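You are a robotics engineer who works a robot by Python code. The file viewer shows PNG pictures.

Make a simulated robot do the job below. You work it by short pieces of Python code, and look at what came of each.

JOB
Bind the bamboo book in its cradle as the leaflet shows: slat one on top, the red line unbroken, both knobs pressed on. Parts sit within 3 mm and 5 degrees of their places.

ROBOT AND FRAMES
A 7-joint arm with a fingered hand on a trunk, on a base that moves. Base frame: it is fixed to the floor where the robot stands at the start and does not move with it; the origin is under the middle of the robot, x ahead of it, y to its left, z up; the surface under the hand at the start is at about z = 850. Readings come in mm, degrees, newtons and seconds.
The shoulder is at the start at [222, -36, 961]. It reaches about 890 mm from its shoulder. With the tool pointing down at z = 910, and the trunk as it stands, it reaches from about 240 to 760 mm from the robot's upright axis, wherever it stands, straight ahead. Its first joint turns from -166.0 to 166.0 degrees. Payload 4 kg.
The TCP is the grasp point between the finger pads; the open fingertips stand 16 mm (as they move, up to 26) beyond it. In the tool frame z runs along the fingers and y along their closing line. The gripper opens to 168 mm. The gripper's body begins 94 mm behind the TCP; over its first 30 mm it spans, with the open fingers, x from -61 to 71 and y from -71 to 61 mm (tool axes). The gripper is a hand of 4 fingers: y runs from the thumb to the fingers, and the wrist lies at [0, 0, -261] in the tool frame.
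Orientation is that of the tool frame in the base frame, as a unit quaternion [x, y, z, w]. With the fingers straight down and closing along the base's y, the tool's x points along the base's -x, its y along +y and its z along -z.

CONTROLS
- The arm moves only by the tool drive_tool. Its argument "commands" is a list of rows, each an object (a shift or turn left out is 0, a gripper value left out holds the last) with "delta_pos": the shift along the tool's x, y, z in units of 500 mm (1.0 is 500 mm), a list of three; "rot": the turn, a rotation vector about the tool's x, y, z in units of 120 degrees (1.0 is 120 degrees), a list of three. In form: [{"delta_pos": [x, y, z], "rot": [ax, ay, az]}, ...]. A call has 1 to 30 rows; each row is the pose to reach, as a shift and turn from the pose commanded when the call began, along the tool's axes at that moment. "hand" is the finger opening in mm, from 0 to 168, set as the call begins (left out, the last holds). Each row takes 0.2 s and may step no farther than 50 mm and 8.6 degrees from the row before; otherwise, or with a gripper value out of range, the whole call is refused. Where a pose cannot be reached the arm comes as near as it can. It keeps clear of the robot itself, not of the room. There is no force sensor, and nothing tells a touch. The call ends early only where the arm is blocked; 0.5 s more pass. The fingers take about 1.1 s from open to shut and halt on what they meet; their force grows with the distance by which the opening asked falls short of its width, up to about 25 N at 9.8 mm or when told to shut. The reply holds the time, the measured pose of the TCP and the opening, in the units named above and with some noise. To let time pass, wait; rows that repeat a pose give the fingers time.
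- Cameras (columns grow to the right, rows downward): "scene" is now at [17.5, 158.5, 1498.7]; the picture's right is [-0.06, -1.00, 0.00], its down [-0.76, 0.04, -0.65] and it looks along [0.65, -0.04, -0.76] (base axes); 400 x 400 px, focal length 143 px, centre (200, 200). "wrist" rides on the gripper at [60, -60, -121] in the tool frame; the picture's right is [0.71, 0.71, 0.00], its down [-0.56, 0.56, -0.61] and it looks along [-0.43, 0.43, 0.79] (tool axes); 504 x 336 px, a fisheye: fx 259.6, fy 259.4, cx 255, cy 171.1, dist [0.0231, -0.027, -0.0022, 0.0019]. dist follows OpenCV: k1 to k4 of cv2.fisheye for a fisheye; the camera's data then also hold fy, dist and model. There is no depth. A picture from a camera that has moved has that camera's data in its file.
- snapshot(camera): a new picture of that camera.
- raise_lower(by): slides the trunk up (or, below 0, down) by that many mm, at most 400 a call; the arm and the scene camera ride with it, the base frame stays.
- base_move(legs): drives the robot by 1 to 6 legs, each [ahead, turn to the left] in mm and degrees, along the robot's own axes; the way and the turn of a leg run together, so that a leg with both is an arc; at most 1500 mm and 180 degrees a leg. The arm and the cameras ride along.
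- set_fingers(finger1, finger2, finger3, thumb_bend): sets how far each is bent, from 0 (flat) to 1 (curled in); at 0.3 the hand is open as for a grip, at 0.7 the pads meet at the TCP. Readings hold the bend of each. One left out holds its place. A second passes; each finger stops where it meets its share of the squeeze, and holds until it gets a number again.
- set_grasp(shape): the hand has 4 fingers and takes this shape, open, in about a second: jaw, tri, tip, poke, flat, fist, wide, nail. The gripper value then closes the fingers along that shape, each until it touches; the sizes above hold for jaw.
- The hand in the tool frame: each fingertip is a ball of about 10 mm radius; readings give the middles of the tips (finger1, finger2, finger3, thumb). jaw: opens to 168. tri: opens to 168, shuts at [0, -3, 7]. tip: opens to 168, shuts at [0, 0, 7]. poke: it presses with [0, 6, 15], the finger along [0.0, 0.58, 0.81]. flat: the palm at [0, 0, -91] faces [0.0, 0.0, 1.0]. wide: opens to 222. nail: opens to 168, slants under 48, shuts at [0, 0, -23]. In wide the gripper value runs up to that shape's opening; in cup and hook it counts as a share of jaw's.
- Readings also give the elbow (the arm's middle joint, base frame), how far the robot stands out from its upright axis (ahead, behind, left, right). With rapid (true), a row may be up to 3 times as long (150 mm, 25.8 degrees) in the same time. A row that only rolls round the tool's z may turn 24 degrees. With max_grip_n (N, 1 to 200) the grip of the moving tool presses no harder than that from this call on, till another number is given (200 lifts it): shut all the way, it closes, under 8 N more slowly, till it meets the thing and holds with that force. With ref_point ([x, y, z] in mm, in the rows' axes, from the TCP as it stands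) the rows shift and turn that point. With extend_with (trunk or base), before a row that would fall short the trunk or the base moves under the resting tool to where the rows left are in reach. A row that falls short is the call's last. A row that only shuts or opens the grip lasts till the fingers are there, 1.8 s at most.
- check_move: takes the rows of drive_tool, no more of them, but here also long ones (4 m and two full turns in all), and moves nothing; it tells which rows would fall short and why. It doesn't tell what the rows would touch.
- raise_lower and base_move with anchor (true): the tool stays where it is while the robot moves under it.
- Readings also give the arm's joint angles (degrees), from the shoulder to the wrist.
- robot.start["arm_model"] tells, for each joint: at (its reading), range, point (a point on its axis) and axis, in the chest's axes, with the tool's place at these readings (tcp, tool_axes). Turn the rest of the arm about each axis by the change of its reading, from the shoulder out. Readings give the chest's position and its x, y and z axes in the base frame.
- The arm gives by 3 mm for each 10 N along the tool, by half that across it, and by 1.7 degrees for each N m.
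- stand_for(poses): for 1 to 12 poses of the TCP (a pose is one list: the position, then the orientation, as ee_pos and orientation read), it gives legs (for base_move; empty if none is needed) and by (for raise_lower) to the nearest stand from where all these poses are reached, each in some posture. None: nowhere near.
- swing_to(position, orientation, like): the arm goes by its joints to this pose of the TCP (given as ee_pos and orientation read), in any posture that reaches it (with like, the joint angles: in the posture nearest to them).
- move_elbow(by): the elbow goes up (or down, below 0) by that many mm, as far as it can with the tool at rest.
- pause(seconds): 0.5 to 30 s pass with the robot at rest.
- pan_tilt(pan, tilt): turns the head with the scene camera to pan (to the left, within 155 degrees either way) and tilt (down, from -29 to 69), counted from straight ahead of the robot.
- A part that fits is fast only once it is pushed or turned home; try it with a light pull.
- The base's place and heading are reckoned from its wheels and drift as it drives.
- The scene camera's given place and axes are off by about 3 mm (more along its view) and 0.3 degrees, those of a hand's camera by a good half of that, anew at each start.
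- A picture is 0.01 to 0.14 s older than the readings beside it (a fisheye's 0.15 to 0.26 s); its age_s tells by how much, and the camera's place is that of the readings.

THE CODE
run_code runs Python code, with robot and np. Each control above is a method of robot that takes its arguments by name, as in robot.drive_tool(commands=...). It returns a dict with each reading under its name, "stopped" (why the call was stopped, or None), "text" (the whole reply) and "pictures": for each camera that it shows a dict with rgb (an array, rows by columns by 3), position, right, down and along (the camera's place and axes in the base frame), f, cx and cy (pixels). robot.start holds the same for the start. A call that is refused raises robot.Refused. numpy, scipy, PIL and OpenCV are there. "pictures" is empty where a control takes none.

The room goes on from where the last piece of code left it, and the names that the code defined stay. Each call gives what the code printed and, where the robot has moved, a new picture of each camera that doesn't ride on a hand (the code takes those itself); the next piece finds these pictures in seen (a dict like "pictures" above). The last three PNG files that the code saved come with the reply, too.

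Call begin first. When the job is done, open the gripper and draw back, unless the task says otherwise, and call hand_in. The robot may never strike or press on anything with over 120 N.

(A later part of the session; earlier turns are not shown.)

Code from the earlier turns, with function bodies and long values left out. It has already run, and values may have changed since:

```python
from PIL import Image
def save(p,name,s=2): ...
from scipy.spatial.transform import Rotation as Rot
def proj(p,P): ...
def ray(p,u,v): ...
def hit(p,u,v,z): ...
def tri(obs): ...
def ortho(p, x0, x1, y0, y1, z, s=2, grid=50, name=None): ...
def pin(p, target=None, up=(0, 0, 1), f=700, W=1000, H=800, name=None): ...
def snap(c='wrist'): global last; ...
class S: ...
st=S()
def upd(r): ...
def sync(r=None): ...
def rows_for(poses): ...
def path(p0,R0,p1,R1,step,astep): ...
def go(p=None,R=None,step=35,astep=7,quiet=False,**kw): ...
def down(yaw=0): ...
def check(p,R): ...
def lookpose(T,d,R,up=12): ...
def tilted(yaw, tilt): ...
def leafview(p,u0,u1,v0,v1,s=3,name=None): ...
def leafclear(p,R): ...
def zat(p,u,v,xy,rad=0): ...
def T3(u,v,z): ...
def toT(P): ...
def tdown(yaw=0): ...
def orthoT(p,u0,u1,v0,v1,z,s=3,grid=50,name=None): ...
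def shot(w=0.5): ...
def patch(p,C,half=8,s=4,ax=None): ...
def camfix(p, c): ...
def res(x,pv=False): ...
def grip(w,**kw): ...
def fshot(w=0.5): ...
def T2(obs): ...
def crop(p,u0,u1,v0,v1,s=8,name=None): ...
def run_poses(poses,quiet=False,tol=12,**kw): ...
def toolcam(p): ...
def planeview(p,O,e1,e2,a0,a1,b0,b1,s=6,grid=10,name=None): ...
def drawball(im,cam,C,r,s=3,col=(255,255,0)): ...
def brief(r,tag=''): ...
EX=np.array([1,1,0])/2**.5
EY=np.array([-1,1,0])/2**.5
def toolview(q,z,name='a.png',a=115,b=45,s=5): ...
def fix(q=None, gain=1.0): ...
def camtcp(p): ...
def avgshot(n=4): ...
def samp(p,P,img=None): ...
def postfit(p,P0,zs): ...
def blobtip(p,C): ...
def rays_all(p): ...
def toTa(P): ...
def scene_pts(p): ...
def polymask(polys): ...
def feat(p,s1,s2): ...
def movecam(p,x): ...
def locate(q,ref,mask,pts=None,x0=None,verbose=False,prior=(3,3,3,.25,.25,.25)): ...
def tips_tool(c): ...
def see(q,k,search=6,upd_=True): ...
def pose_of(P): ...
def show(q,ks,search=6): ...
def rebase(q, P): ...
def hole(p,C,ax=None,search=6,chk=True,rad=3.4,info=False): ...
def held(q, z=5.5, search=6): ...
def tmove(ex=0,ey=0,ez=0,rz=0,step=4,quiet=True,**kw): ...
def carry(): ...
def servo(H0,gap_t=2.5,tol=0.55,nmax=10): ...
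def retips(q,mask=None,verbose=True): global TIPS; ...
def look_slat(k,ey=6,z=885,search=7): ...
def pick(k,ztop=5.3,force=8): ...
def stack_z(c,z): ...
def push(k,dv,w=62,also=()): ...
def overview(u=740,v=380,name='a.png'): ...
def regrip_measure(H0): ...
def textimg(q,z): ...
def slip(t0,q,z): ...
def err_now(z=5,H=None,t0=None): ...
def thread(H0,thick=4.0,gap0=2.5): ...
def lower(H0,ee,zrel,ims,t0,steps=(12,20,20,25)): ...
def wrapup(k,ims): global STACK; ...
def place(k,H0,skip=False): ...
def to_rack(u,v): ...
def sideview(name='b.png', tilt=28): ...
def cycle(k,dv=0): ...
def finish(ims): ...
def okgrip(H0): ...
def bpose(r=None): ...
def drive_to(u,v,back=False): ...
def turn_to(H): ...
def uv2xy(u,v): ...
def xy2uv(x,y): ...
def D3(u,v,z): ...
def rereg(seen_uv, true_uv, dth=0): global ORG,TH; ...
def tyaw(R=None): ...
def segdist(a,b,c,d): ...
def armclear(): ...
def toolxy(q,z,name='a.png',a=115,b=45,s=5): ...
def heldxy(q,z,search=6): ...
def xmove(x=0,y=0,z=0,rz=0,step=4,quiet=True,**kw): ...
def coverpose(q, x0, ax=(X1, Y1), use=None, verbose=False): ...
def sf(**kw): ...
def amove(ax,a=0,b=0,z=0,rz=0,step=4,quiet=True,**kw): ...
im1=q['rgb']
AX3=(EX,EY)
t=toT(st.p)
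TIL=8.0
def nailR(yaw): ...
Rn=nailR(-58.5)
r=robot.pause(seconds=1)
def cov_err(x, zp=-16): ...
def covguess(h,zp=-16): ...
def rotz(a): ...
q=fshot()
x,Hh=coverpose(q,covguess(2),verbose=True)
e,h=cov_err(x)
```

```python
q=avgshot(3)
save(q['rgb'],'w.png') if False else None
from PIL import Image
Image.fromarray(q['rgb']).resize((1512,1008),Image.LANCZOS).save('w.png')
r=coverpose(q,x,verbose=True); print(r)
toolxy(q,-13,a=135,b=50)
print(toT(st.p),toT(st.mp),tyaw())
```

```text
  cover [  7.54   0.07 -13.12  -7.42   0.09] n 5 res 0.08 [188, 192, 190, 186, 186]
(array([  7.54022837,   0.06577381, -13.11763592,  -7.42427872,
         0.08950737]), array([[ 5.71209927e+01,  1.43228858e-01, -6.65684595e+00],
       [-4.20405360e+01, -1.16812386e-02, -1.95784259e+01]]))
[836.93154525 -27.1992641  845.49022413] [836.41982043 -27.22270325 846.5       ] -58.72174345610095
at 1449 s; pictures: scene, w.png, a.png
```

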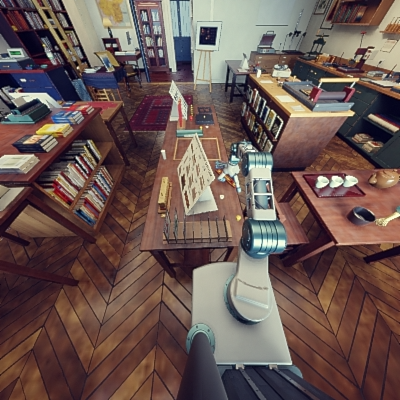

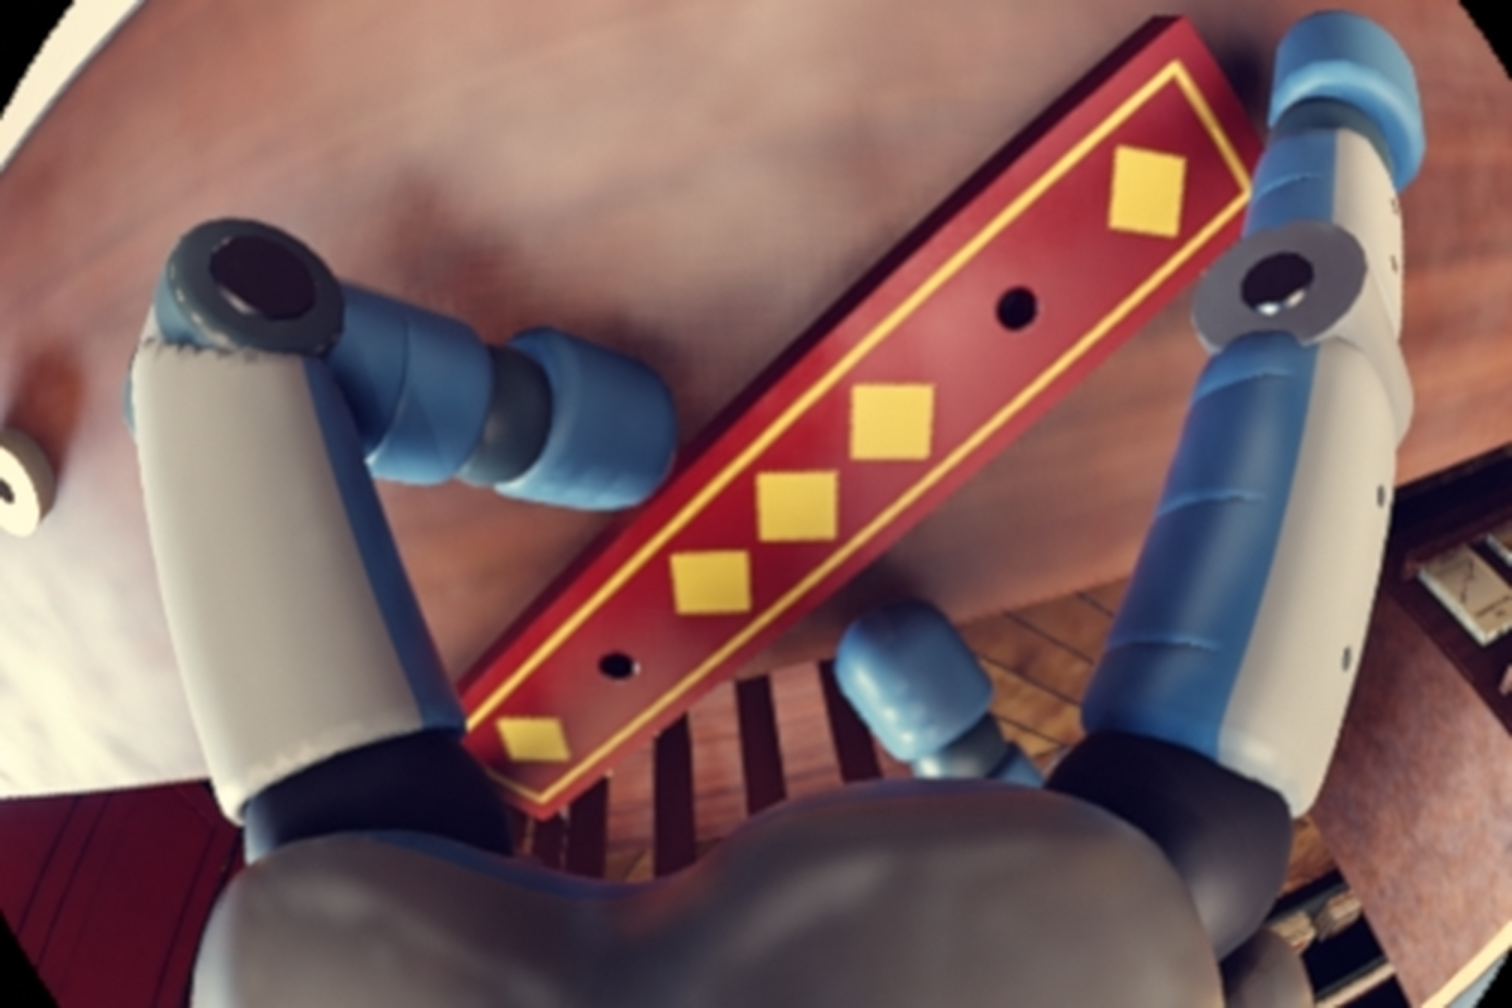

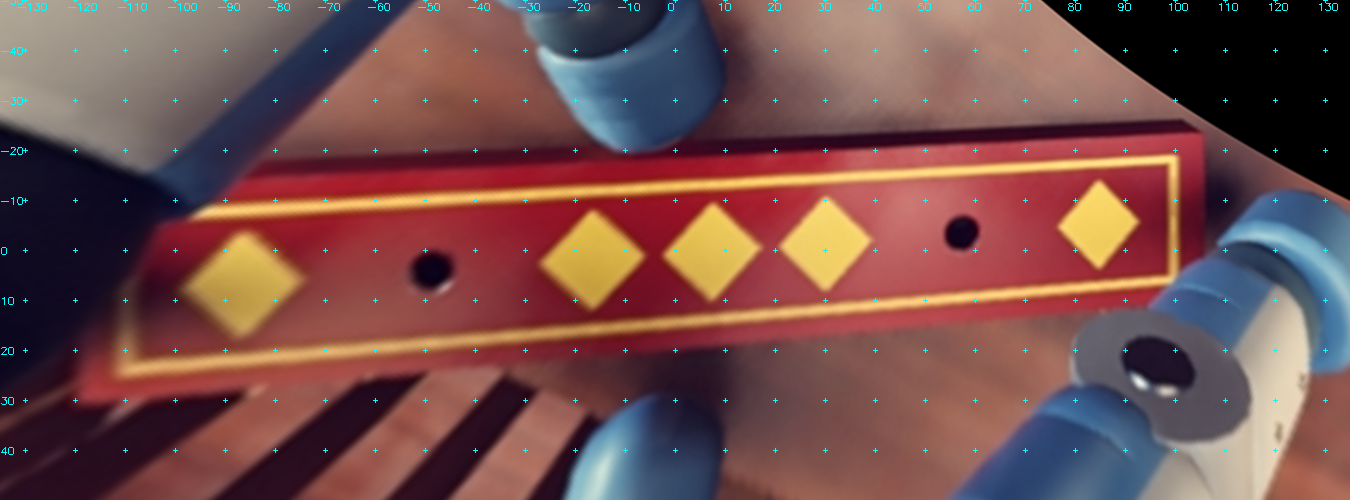

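```python
def pinchpt(zp=-16): return st.p+st.R.apply([0,0,zp])
def tips():
    print('  w',st.r['width'],'bend',st.r['bend'],st.r['fingertips'],'dz meas-cmd %.1f'%(st.mp[2]-st.p[2]))
yaw0=-58.5
TIL=10
Rn=nailR(yaw0)
xh=tdown(yaw0).apply([1,0,0])
P=pinchpt()-14*xh+np.array([0,0,1.0])
go(P-Rn.apply([0,0,-16]),Rn,step=4,astep=1,quiet=True)
q=avgshot(2); tips()
r=coverpose(q,[21.5,0,-10,-9.5,0],verbose=True); x=r[0]; print(cov_err(x), toT(st.p))
save(q,'w.png',3)
```

```text
w 47.5 bend [0.04, 0.64, 0.04, 0.45] [[123.3, -0.1, -13.8], [-0.3, 32.8, -23.2], [-124.1, 0.3, -12.5], [0.2, -32.9, -22.6]] dz meas-cmd -0.3
  cover [22.02 -1.14 -9.5  -9.63  0.47] n 5 res 0.05 [184, 191, 188, 186, 185]
(array([-7.1900462 , 21.67802834,  0.        ]), np.float64(2.577909032211393)) [843.94666981 -38.67299586 846.57758919]
at 1451 s; pictures: scene, w.png
```

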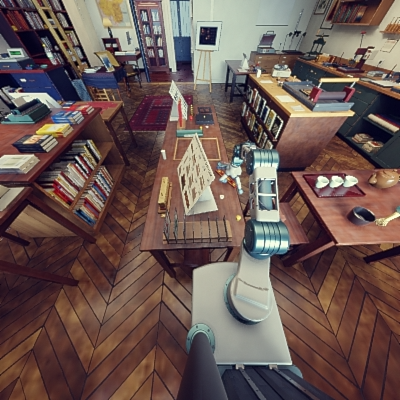

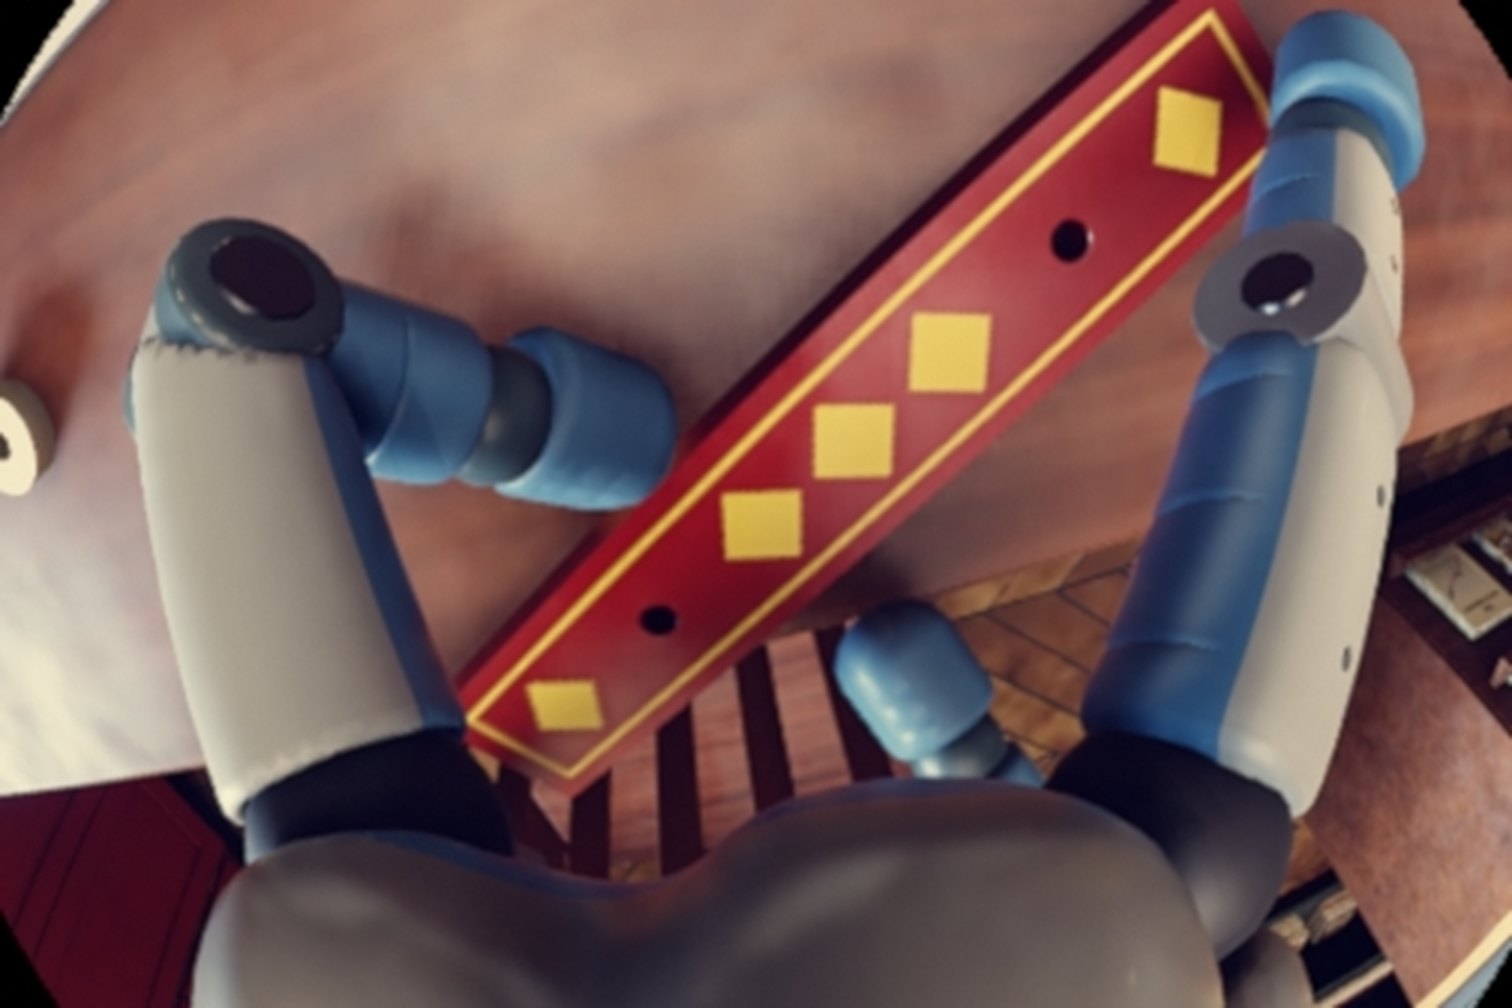

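```python
go(st.p+st.R.apply([0,-1.2,0]),quiet=True)
for k in range(5):
    go(st.p+[0,0,-2],quiet=True); q=fshot(); tips()
    r=coverpose(q,x+[0,0,-2,0,0],verbose=True); x=r[0]
    print('   top at x=0: %.1f'%(x[2]+x[0]*np.tan(np.radians(x[3]))))
    ft=np.array(st.r['fingertips'])
    if abs(ft[1,2]+23.2)>0.5 or abs(ft[3,2]+22.6)>0.5 or abs(ft[0,2]+13.8)>1 or abs(ft[2,2]+12.5)>1: break
save(q,'w.png',3)
```

```text
w 47.5 bend [0.04, 0.64, 0.04, 0.45] [[123.3, -0.1, -13.8], [-0.3, 32.8, -23.2], [-124.1, 0.3, -12.5], [0.2, -32.9, -22.6]] dz meas-cmd 0.2
  cover [ 22.33   0.24 -10.81  -9.64   0.48] n 5 res 0.06 [184, 191, 186, 186, 186]
   top at x=0: -14.6
  w 47.5 bend [0.04, 0.64, 0.04, 0.45] [[123.3, -0.1, -13.8], [-0.3, 32.8, -23.2], [-124.1, 0.3, -12.5], [0.2, -32.9, -22.6]] dz meas-cmd -0.4
  cover [ 22.6    0.24 -12.93  -9.63   0.5 ] n 5 res 0.06 [182, 191, 187, 188, 187]
   top at x=0: -16.8
  w 47.5 bend [0.04, 0.64, 0.04, 0.45] [[123.3, -0.1, -13.8], [-0.3, 32.8, -23.2], [-124.1, 0.3, -12.5], [0.2, -32.9, -22.6]] dz meas-cmd -0.3
  cover [ 23.48   0.73 -15.43  -9.64   0.5 ] n 5 res 0.02 [182, 190, 187, 187, 184]
   top at x=0: -19.4
  w 48.0 bend [0.04, 0.64, 0.04, 0.45] [[123.3, -0.1, -13.8], [-0.3, 32.8, -23.2], [-124.1, 0.3, -12.5], [-0.1, -32.8, -23.2]] dz meas-cmd -0.8
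  cover [ 23.62   0.52 -16.06  -9.67   0.48] n 5 res 0.06 [182, 190, 188, 187, 184]
   top at x=0: -20.1
at 1456 s; pictures: scene, w.png
```

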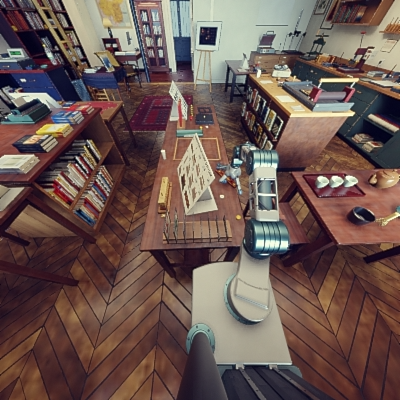

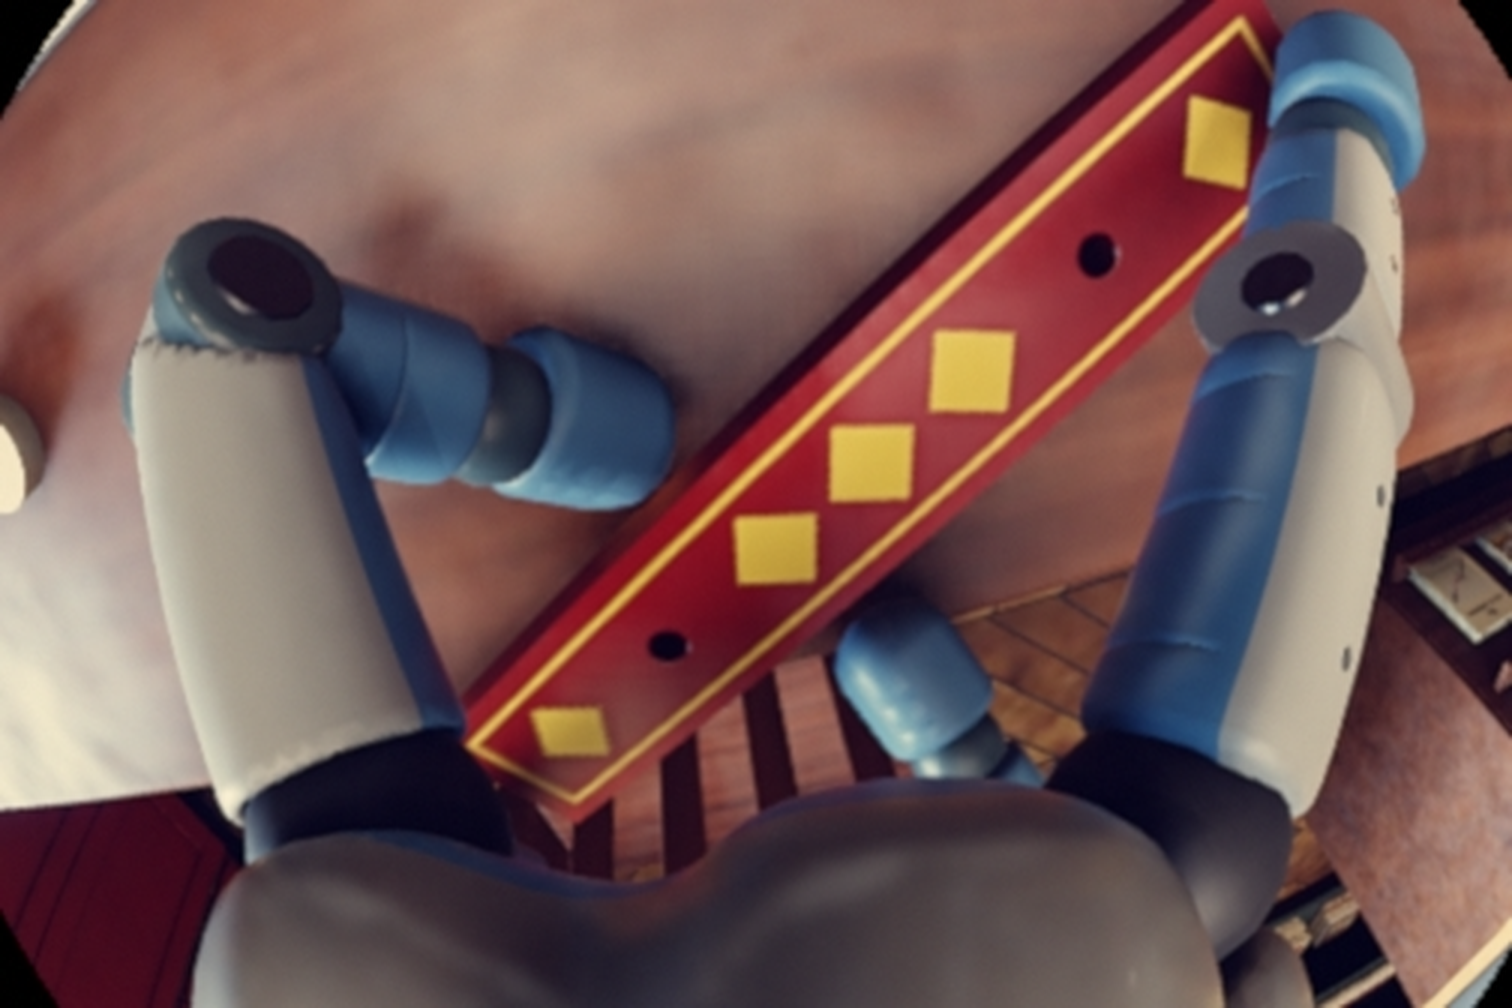

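```python
grip(22,max_grip_n=6); tips()
r_=robot.pause(seconds=1.0); upd(r_); tips()
q=fshot(); r=coverpose(q,x,verbose=True); x=r[0]
print('   top at x=0: %.1f'%(x[2]+x[0]*np.tan(np.radians(x[3]))))
save(q,'w.png',3)
```

```text
w 33.7 bend [0.08, 0.69, 0.13, 0.45] [[120.3, 0.5, -9.2], [0.2, 25.9, -23.4], [-114.5, 0.0, -5.0], [-0.2, -25.9, -23.8]] dz meas-cmd -1.0
  w 32.5 bend [0.12, 0.71, 0.14, 0.45] [[116.2, 0.6, -6.2], [-0.1, 25.0, -24.7], [-113.1, 0.1, -3.1], [-0.3, -23.9, -24.6]] dz meas-cmd 2.9
  cover [ 25.19   0.35 -13.6  -10.54   0.69] n 4 res 0.07 [183, 192, 190, 192]
   top at x=0: -18.3
at 1459 s; pictures: scene, w.png
```

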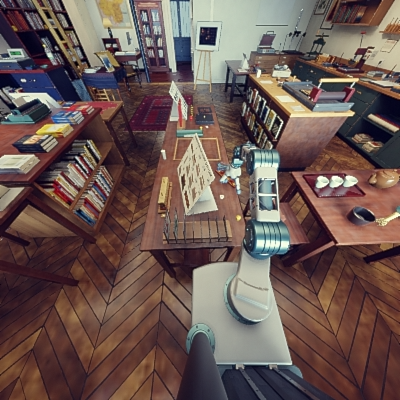

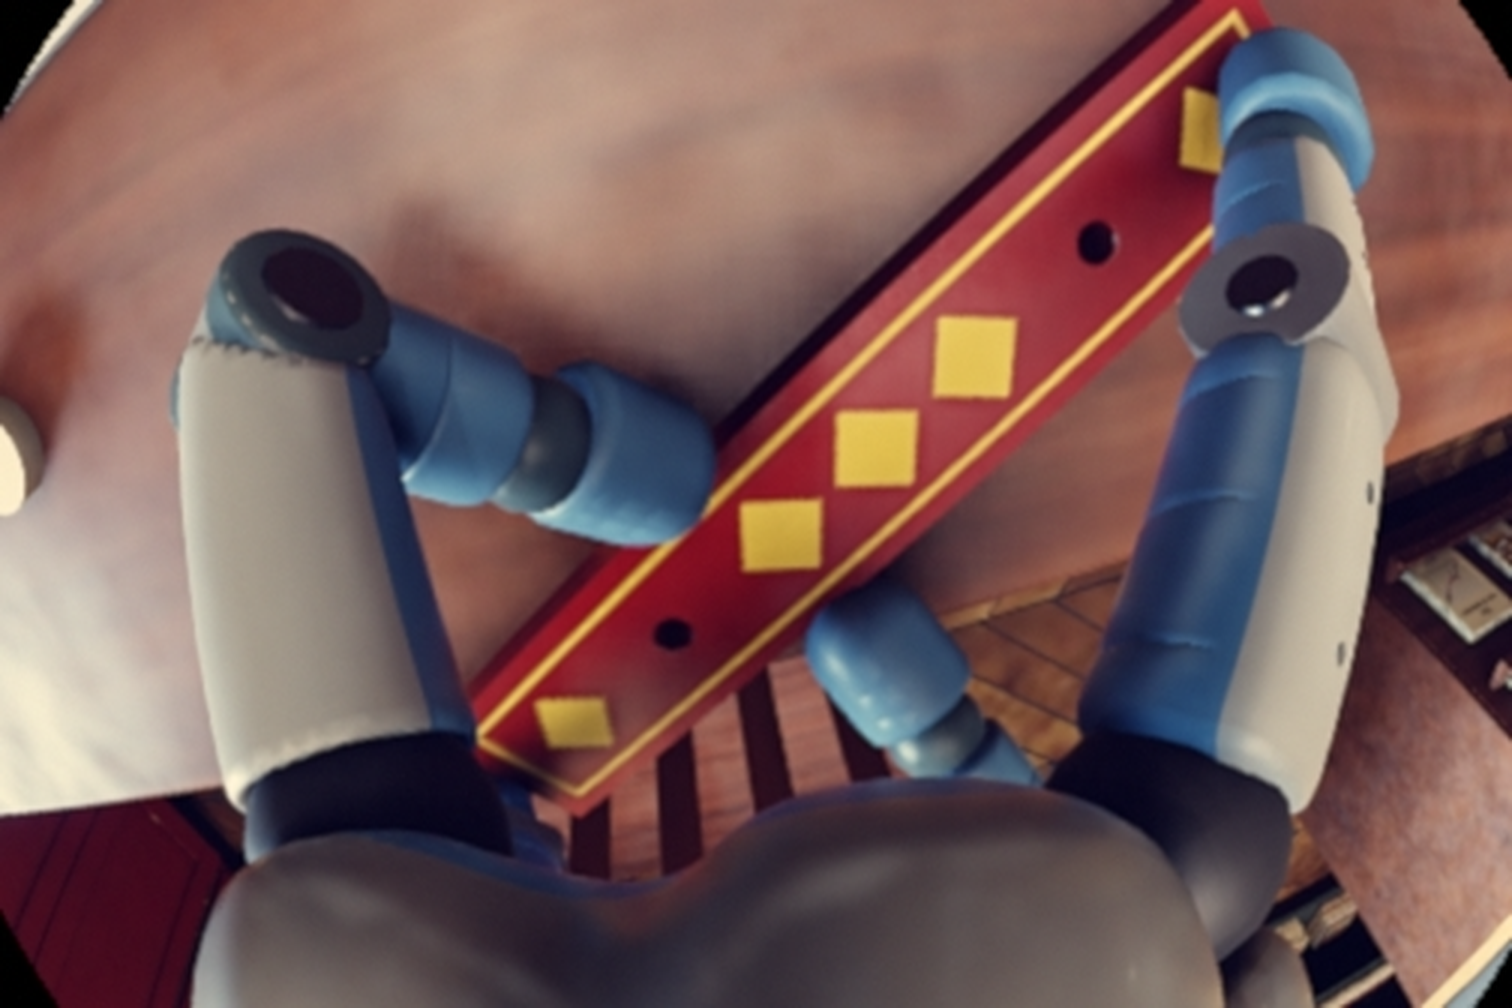

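```python
sf(finger1=0,finger3=0); tips()
q=fshot(); r=coverpose(q,x,verbose=True); x=r[0]
print('   top at x=0: %.1f'%(x[2]+x[0]*np.tan(np.radians(x[3]))))
save(q,'w.png',3)
print(st.r['text'])
```

```text
{'finger1': 0, 'finger3': 0} fingers 109.2 [0.07, 0.71, 0.1, 0.45] [[121.0, 0.0, -9.9], [-0.1, 25.0, -24.7], [-117.9, -0.4, -7.1], [-0.3, -23.9, -24.6]]
  w 109.2 bend [0.07, 0.71, 0.1, 0.45] [[121.0, 0.0, -9.9], [-0.1, 25.0, -24.7], [-117.9, -0.4, -7.1], [-0.3, -23.9, -24.6]] dz meas-cmd 1.6
  cover [ 25.53   0.43 -14.25 -10.02   0.58] n 5 res 0.21 [182, 192, 187, 188, 171]
   top at x=0: -18.8
t: 1460.3
ee_pos: [864.9, -260.4, 840.2]
orientation: [0.602, 0.794, 0.051, -0.069]
width: 109.6
shape: fingers
bend: [0.07, 0.71, 0.09, 0.45]
fingertips: [[121.0, 0.0, -9.9], [-0.1, 25.0, -24.7], [-118.7, 0.0, -7.2], [-0.3, -23.9, -24.6]]
joint angles: [19.0, -17.1, 54.8, 68.2, -8.9, 48.8, 61.0]
elbow: [797.1, -551.6, 1222.5]
trunk travel left (down, up): [-584.0, 6.0]
robot x, y, heading: [599.1, -956.5, 71.6]
stands out: [861.0, 258.0, 267.0, 267.0]
chest position: [593.9, -959.0, 1100.9]
chest axes: [[0.32, 0.9474, 0.0004], [-0.9474, 0.32, 0.0], [-0.0001, -0.0004, 1.0]]
head pan, tilt: [0.0, 52.0]
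at 1460 s; pictures: scene, w.png
```

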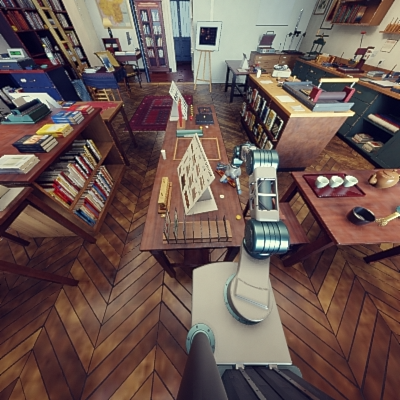

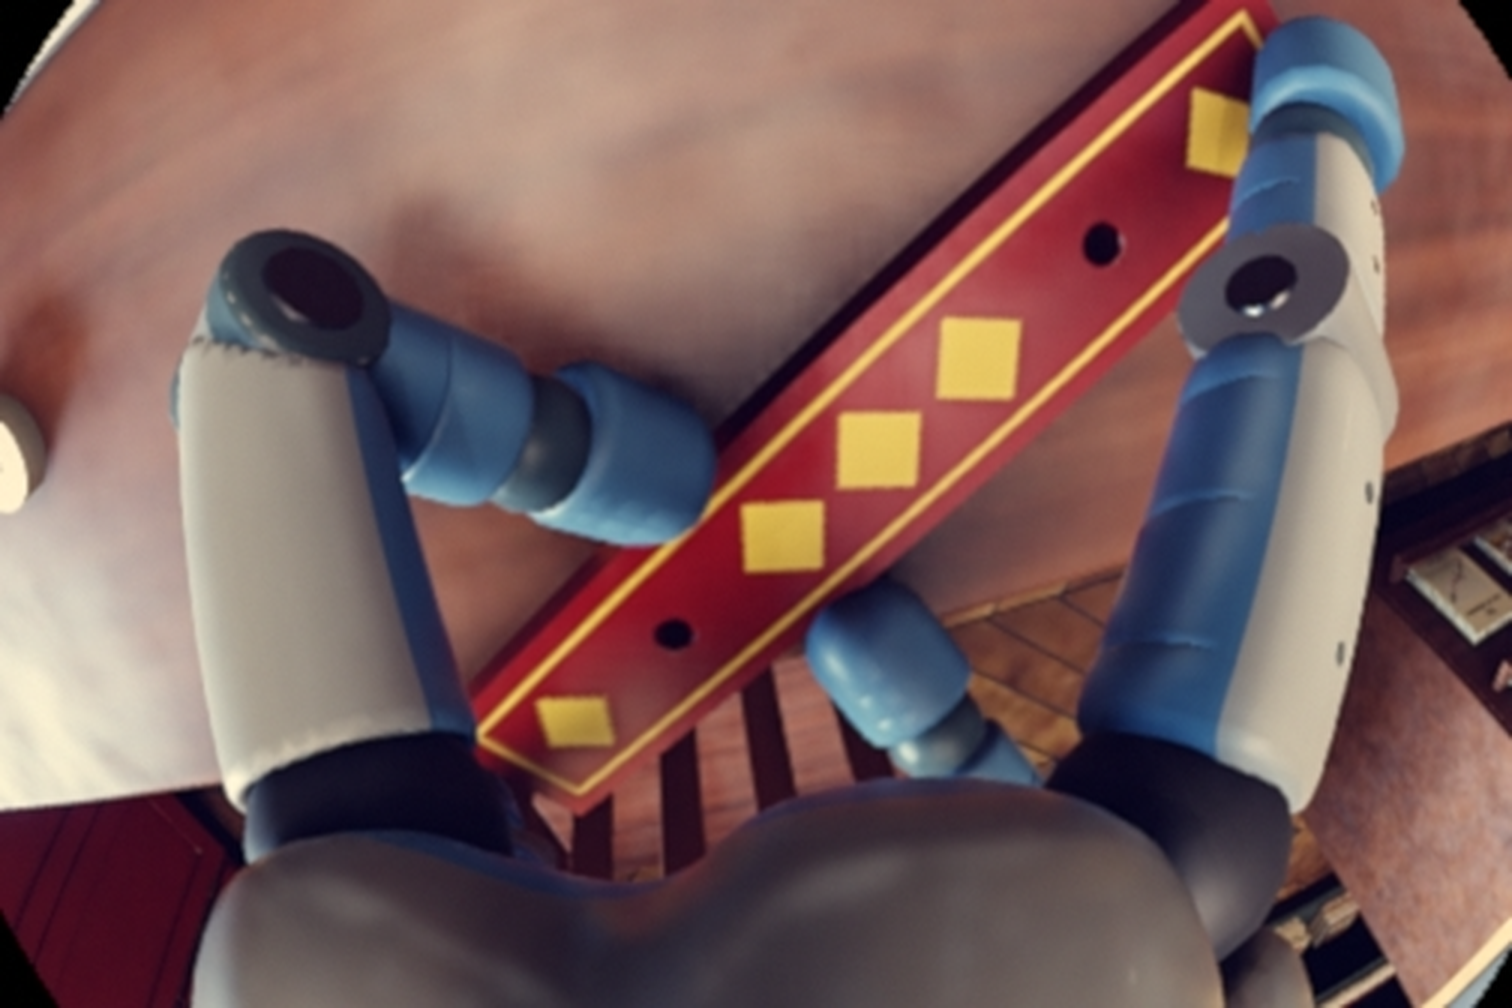

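```python
zc0=st.p[2]
for k in range(3):
    go(st.p+[0,0,2],quiet=True); q=fshot(); tips()
    r=coverpose(q,x,verbose=True); x=r[0]
    print('   top at x=0: %.1f'%(x[2]+x[0]*np.tan(np.radians(x[3]))))
save(q,'w.png',3)
```

```text
w 109.6 bend [0.07, 0.7, 0.09, 0.45] [[121.0, 0.0, -9.9], [-0.1, 25.0, -24.7], [-118.7, 0.0, -7.2], [-0.3, -23.9, -24.6]] dz meas-cmd -0.1
  cover [ 25.55   0.35 -14.09  -9.96   0.63] n 5 res 0.21 [184, 191, 187, 187, 172]
   top at x=0: -18.6
  w 110.5 bend [0.06, 0.7, 0.07, 0.45] [[122.1, -0.1, -11.3], [-0.5, 24.7, -24.5], [-121.0, -0.4, -9.3], [-0.3, -23.9, -24.6]] dz meas-cmd -1.2
  cover [ 25.54   0.29 -13.4   -9.81   0.68] n 5 res 0.08 [184, 191, 187, 187, 181]
   top at x=0: -17.8
  w 111.6 bend [0.05, 0.71, 0.07, 0.45] [[124.1, -0.3, -11.3], [0.1, 23.8, -23.8], [-121.0, -0.4, -9.3], [-0.3, -23.9, -24.6]] dz meas-cmd -1.3
  cover [ 25.36   0.18 -11.83  -9.78   0.68] n 5 res 0.09 [184, 191, 186, 187, 184]
   top at x=0: -16.2
at 1463 s; pictures: scene, w.png
```

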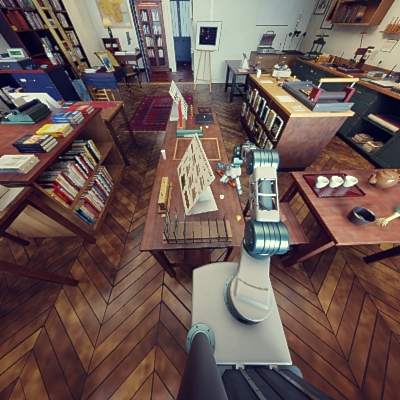

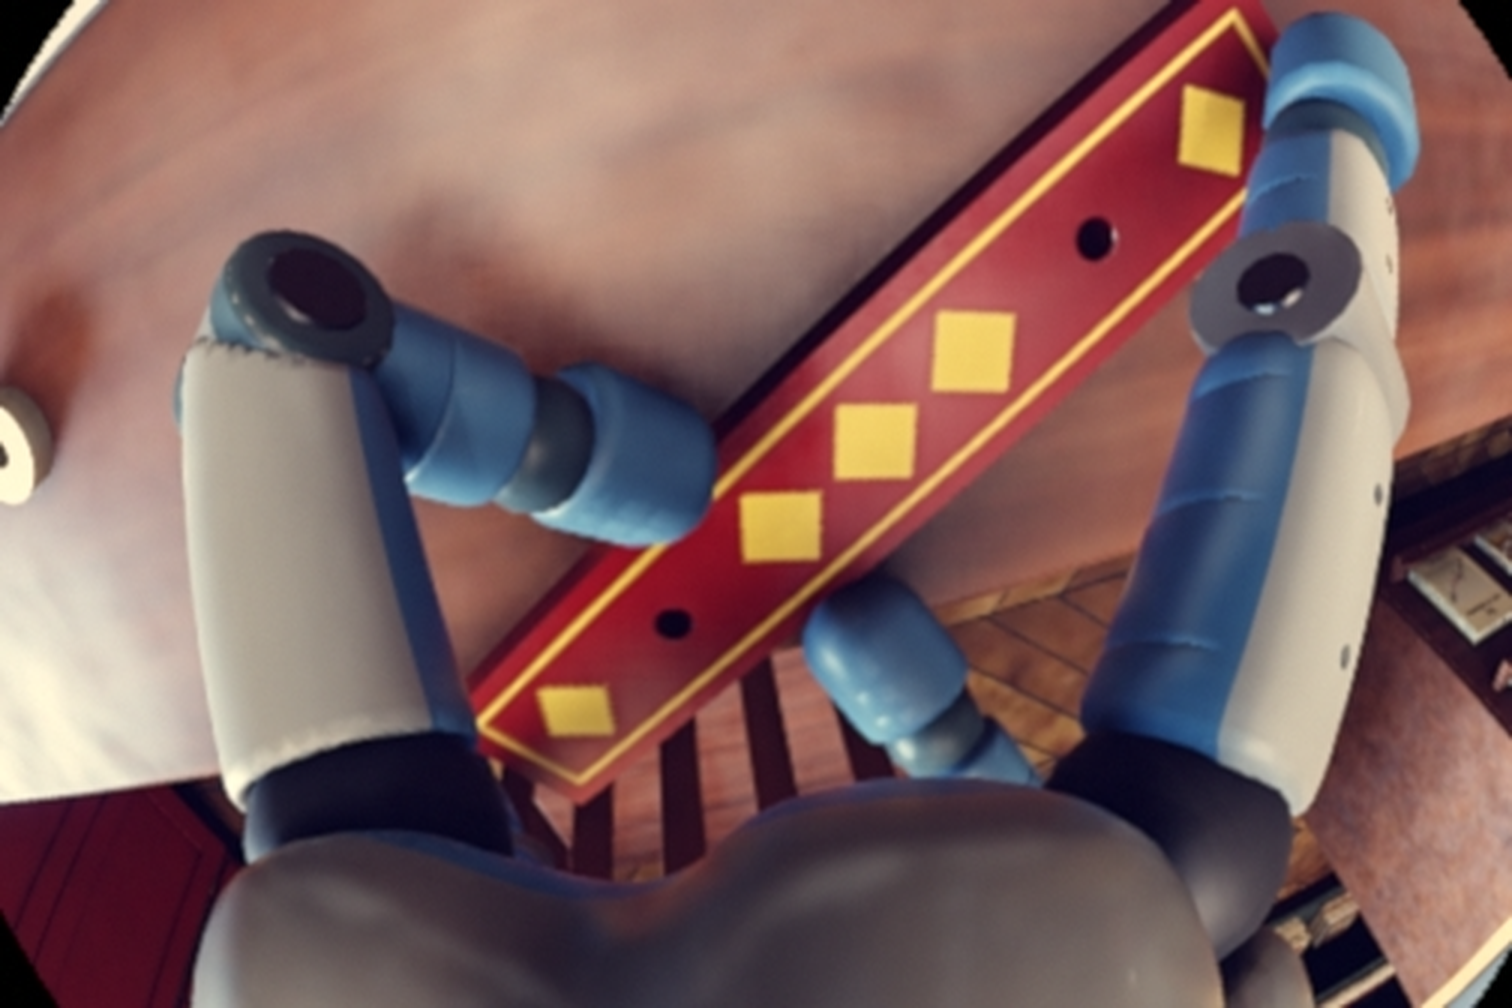

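```python
go(st.p+[0,0,12],step=4,quiet=True)
go(st.p+[0,0,70],step=15,quiet=True)
upd(robot.set_grasp(shape='nail')); grip(48,max_grip_n=15); tips()
sf(finger1=1,finger3=1)
upd(robot.pause(seconds=1)); tips()
q=fshot(); save(q,'w.png',2)
sf(finger2=0.66); sf(thumb_bend=0.5)
q=fshot(); save(q,'a.png',2)
```

```text
w 48.5 bend [0.05, 0.64, 0.05, 0.45] [[123.5, 0.3, -11.4], [0.3, 32.9, -21.5], [-123.8, -0.1, -12.2], [0.5, -32.7, -22.4]] dz meas-cmd -0.1
{'finger1': 1, 'finger3': 1} fingers 93.4 [0.25, 0.64, 0.25, 0.45] [[99.2, 0.1, 5.5], [0.1, 33.9, -23.2], [-99.5, 0.7, 4.9], [-0.8, -33.2, -22.1]]
  w 71.7 bend [0.4, 0.64, 0.4, 0.45] [[71.4, -0.1, 14.9], [0.1, 33.9, -23.2], [-71.1, 0.2, 13.7], [-0.8, -33.2, -22.1]] dz meas-cmd -0.1
{'finger2': 0.66} fingers 35.8 [0.64, 0.69, 0.64, 0.45] [[19.0, -0.2, 11.0], [-0.4, 23.4, -16.9], [-18.8, 0.1, 10.4], [-0.8, -33.2, -22.1]]
{'thumb_bend': 0.5} fingers 19.5 [0.71, 0.74, 0.71, 0.5] [[6.7, 0.3, 5.4], [-0.1, 12.9, -12.6], [-8.7, -0.4, 4.6], [-0.1, -31.1, -6.4]]
at 1475 s; pictures: scene, w.png, a.png
```

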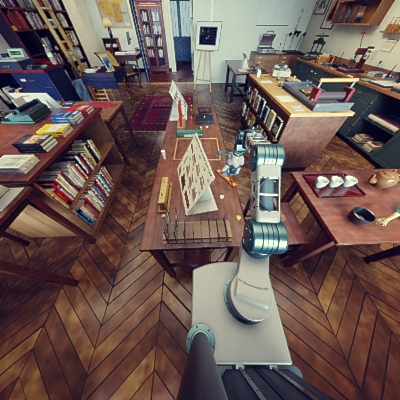

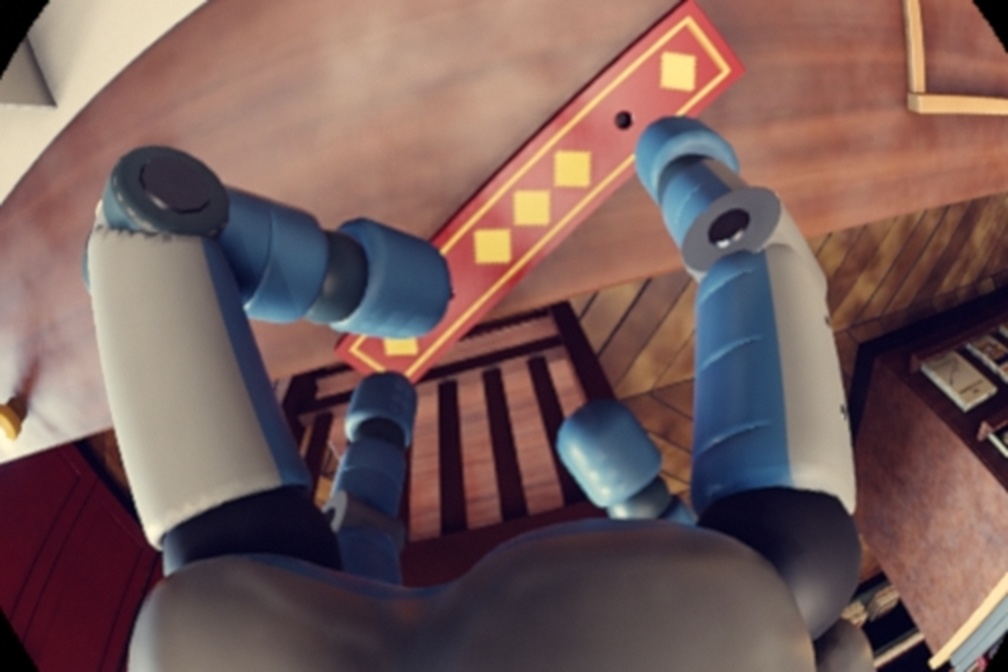

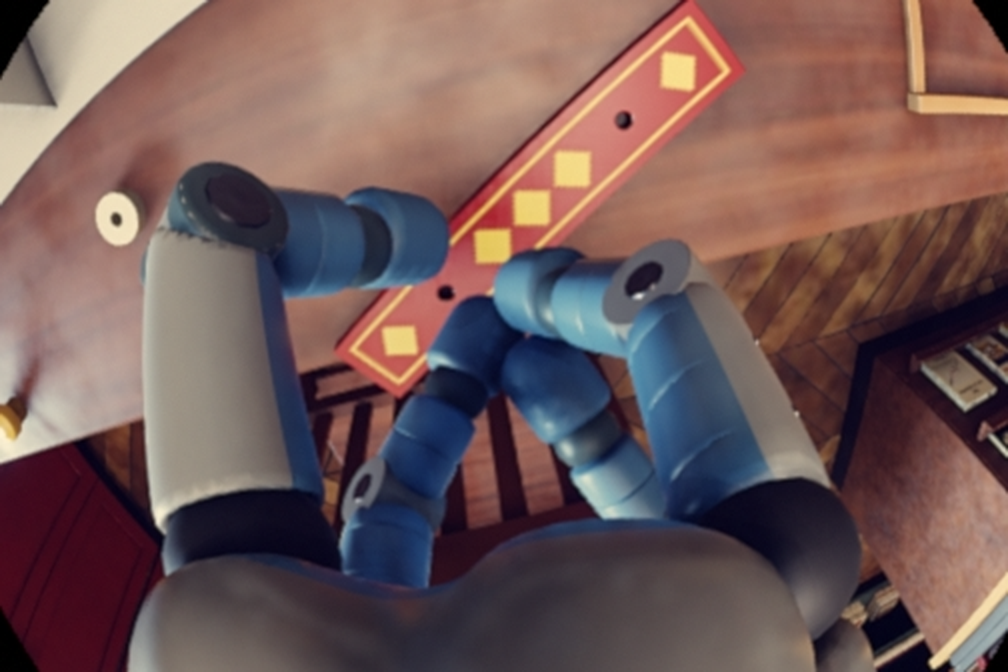

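```python
upd(robot.set_grasp(shape='jaw')); grip(120,max_grip_n=20); tips()
print(EX,EY)
go(T3(838,-28,935),tdown(-13.5),step=12,astep=5)
q=avgshot(3); fix(q)
orthoT(q,700,960,-200,130,849.5,s=4,grid=20,name='a.png')
print(toT(st.p), st.r['joint angles'])
check(T3(915,-28,865),tdown(45))
```

```text
w 117.8 bend [0.42, 0.42, 0.42, 0.42] [[69.5, 0.5, 7.1], [-0.2, 69.2, 5.4], [-69.3, 0.5, 5.6], [-0.2, -68.8, 5.6]] dz meas-cmd -0.1
[0.70710678 0.70710678 0.        ] [-0.70710678  0.70710678  0.        ]
 t 1480.3 uvz [839.6 -27.5 931.8] err [ 1.6  0.5 -3.2] rot err [-0.4  0.1  0.1] w 118.2 chest z 1101.5 stop None
[840.06163446 -27.19616167 932.37020967] [12.8, -13.9, 62.8, 33.4, 1.1, 84.1, 10.8]
every row is in reach
fingertips at the last pose, as now bent (base frame): [[875.0, -304.0, 860.0], [901.0, -209.0, 860.0], [996.0, -236.0, 860.0], [968.0, -331.0, 860.0]]
at 1481 s; pictures: scene, a.png
```

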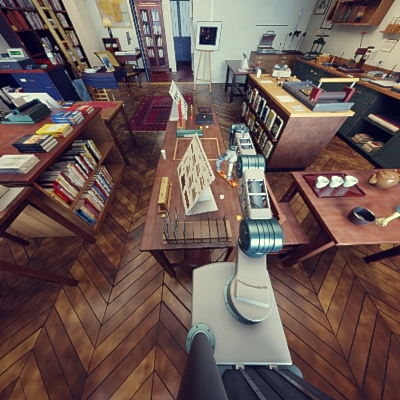

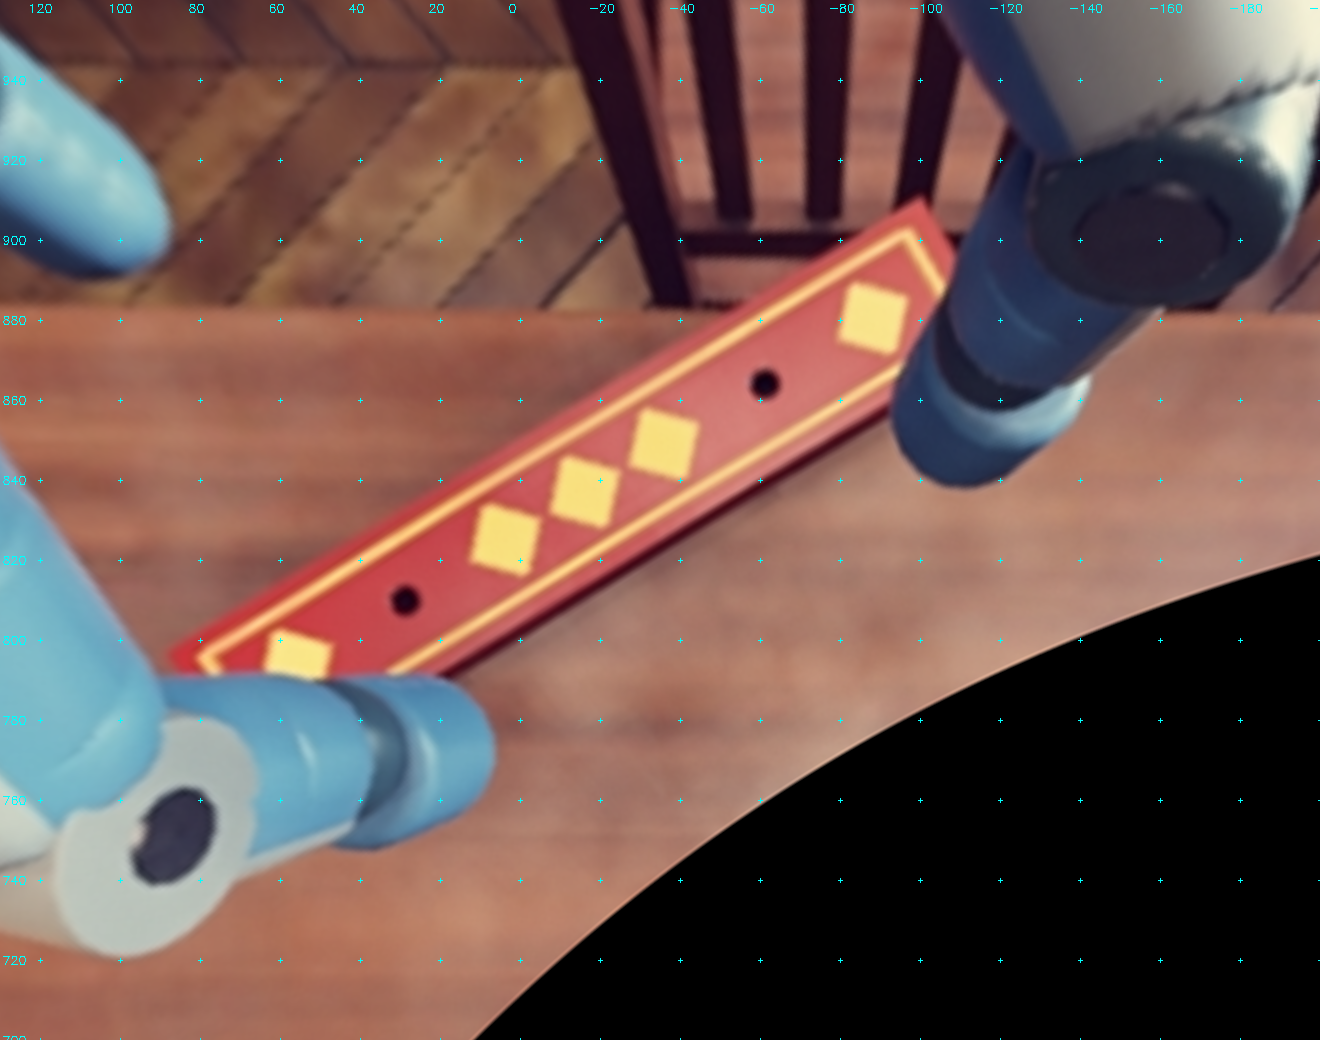

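```python
grip(72); tips()
go(T3(835,-19,895),tdown(-13.0),step=10,quiet=True)
q=fshot(); r=coverpose(q,[0,0,38,0,0],ax=AX3,verbose=True); x=r[0]
amove(AX3,x[0],x[1],x[2]-20,x[4]); q=fshot(); x=coverpose(q,[0,0,20,0,0],ax=AX3,verbose=True)[0]
amove(AX3,x[0],x[1],x[2]-12,x[4]); q=fshot(); x=coverpose(q,[0,0,12,0,0],ax=AX3,verbose=True)[0]; tips()
print(toT(st.p),toT(st.mp),tyaw())
save(q,'w.png',2)
```

```text
w 68.7 bend [0.54, 0.54, 0.54, 0.53] [[43.2, -0.4, 6.2], [0.5, 43.4, 5.9], [-42.7, -1.2, 5.8], [-0.2, -44.3, 6.2]] dz meas-cmd -0.6
  cover [-0.1  -1.62 37.06  0.95  0.84] n 3 res 0.00 [197, 195, 195]
  cover [-0.37  1.67 18.9   1.94 -0.35] n 3 res 0.02 [200, 192, 194]
  cover [ 0.8  -0.37 12.76  1.02  0.27] n 3 res 0.00 [195, 192, 193]
  w 70.9 bend [0.53, 0.53, 0.53, 0.53] [[46.1, 0.2, 6.6], [-0.7, 45.9, 7.2], [-46.4, 0.4, 6.7], [0.4, -45.1, 6.8]] dz meas-cmd 2.6
[835.29926275 -19.39232044 871.03647354] [834.5447926  -19.95811306 873.6       ] -13.483723900053064
at 1487 s; pictures: scene, w.png
```

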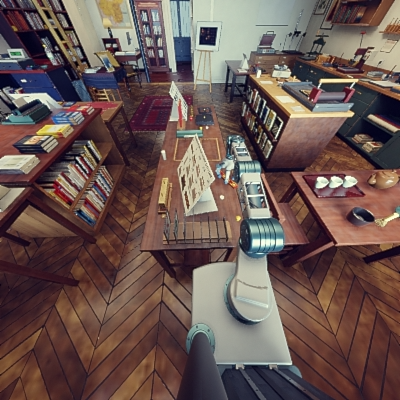

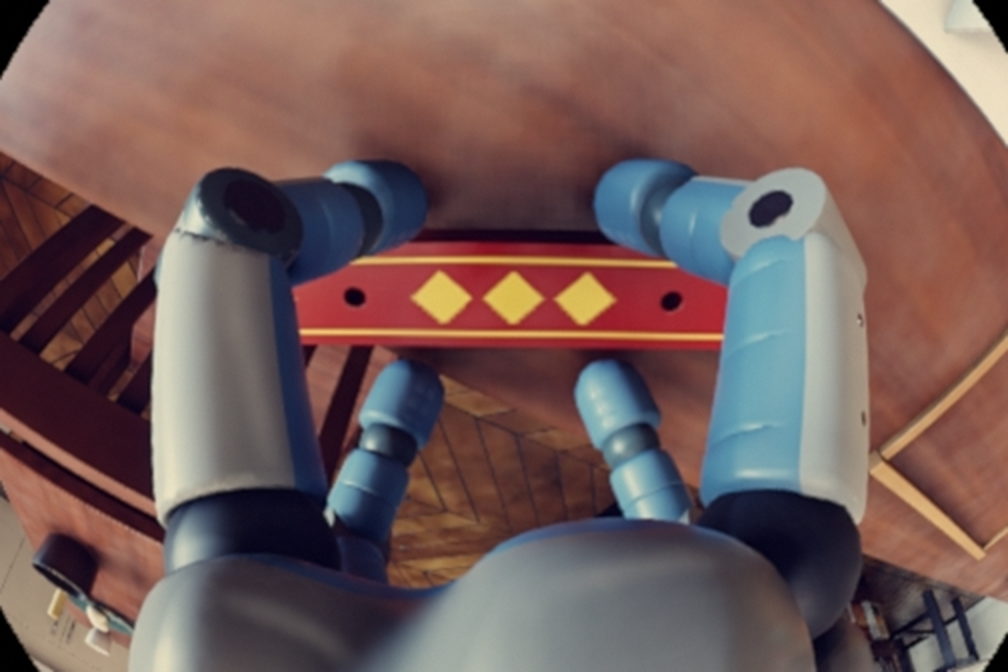

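```python
def cp(x,ax=AX3,q=None):
    global lastq
    lastq=q or fshot(); r=coverpose(lastq,x,ax=ax,verbose=True)
    return x if r is None else r[0]
amove(AX3,0.6,-0.3,2.0,0.2); grip(59,max_grip_n=10); upd(robot.pause(seconds=0.7)); tips(); x=cp([0,0,10.7,0,0])
zs=st.p[2]
for k in range(3):
    go(st.p+D3(1.5,0,0),rotz(6),step=2,astep=1.5,quiet=True); tips(); x=cp(x)
print(toT(st.p),tyaw(),armclear())
save(lastq,'w.png',2)
```

```text
w 58.6 bend [0.56, 0.56, 0.56, 0.56] [[38.9, -0.8, 7.2], [0.3, 38.6, 7.5], [-39.4, -0.1, 6.9], [0.6, -39.0, 7.5]] dz meas-cmd -0.1
  cover [ 0.65  0.1  10.73  1.45 -0.14] n 3 res 0.03 [196, 190, 193]
  w 58.7 bend [0.56, 0.56, 0.56, 0.56] [[38.9, -0.8, 7.2], [-0.6, 38.8, 6.1], [-39.4, -0.1, 6.9], [0.6, -39.0, 7.5]] dz meas-cmd -0.4
  cover [ 0.75  0.37 10.18  1.04 -0.48] n 3 res 0.01 [197, 192, 192]
  w 59.8 bend [0.56, 0.56, 0.56, 0.55] [[38.9, -0.8, 7.2], [0.4, 38.7, 6.9], [-39.4, -0.1, 6.9], [-0.5, -39.9, 6.5]] dz meas-cmd 1.7
  cover [ 1.69  0.3  10.53  1.74 -0.29] n 3 res 0.09 [198, 189, 190]
  w 58.7 bend [0.56, 0.56, 0.56, 0.56] [[38.9, -0.8, 7.2], [-0.2, 38.6, 6.2], [-39.4, -0.1, 6.9], [0.1, -38.8, 6.4]] dz meas-cmd 0.8
  cover [ 1.93  0.05 10.33  2.12 -0.8 ] n 3 res 0.15 [196, 187, 187]
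[839.22987078 -19.03764765 869.03647354] 4.316276099946947 142.34599752257452
at 1495 s; pictures: scene, w.png
```

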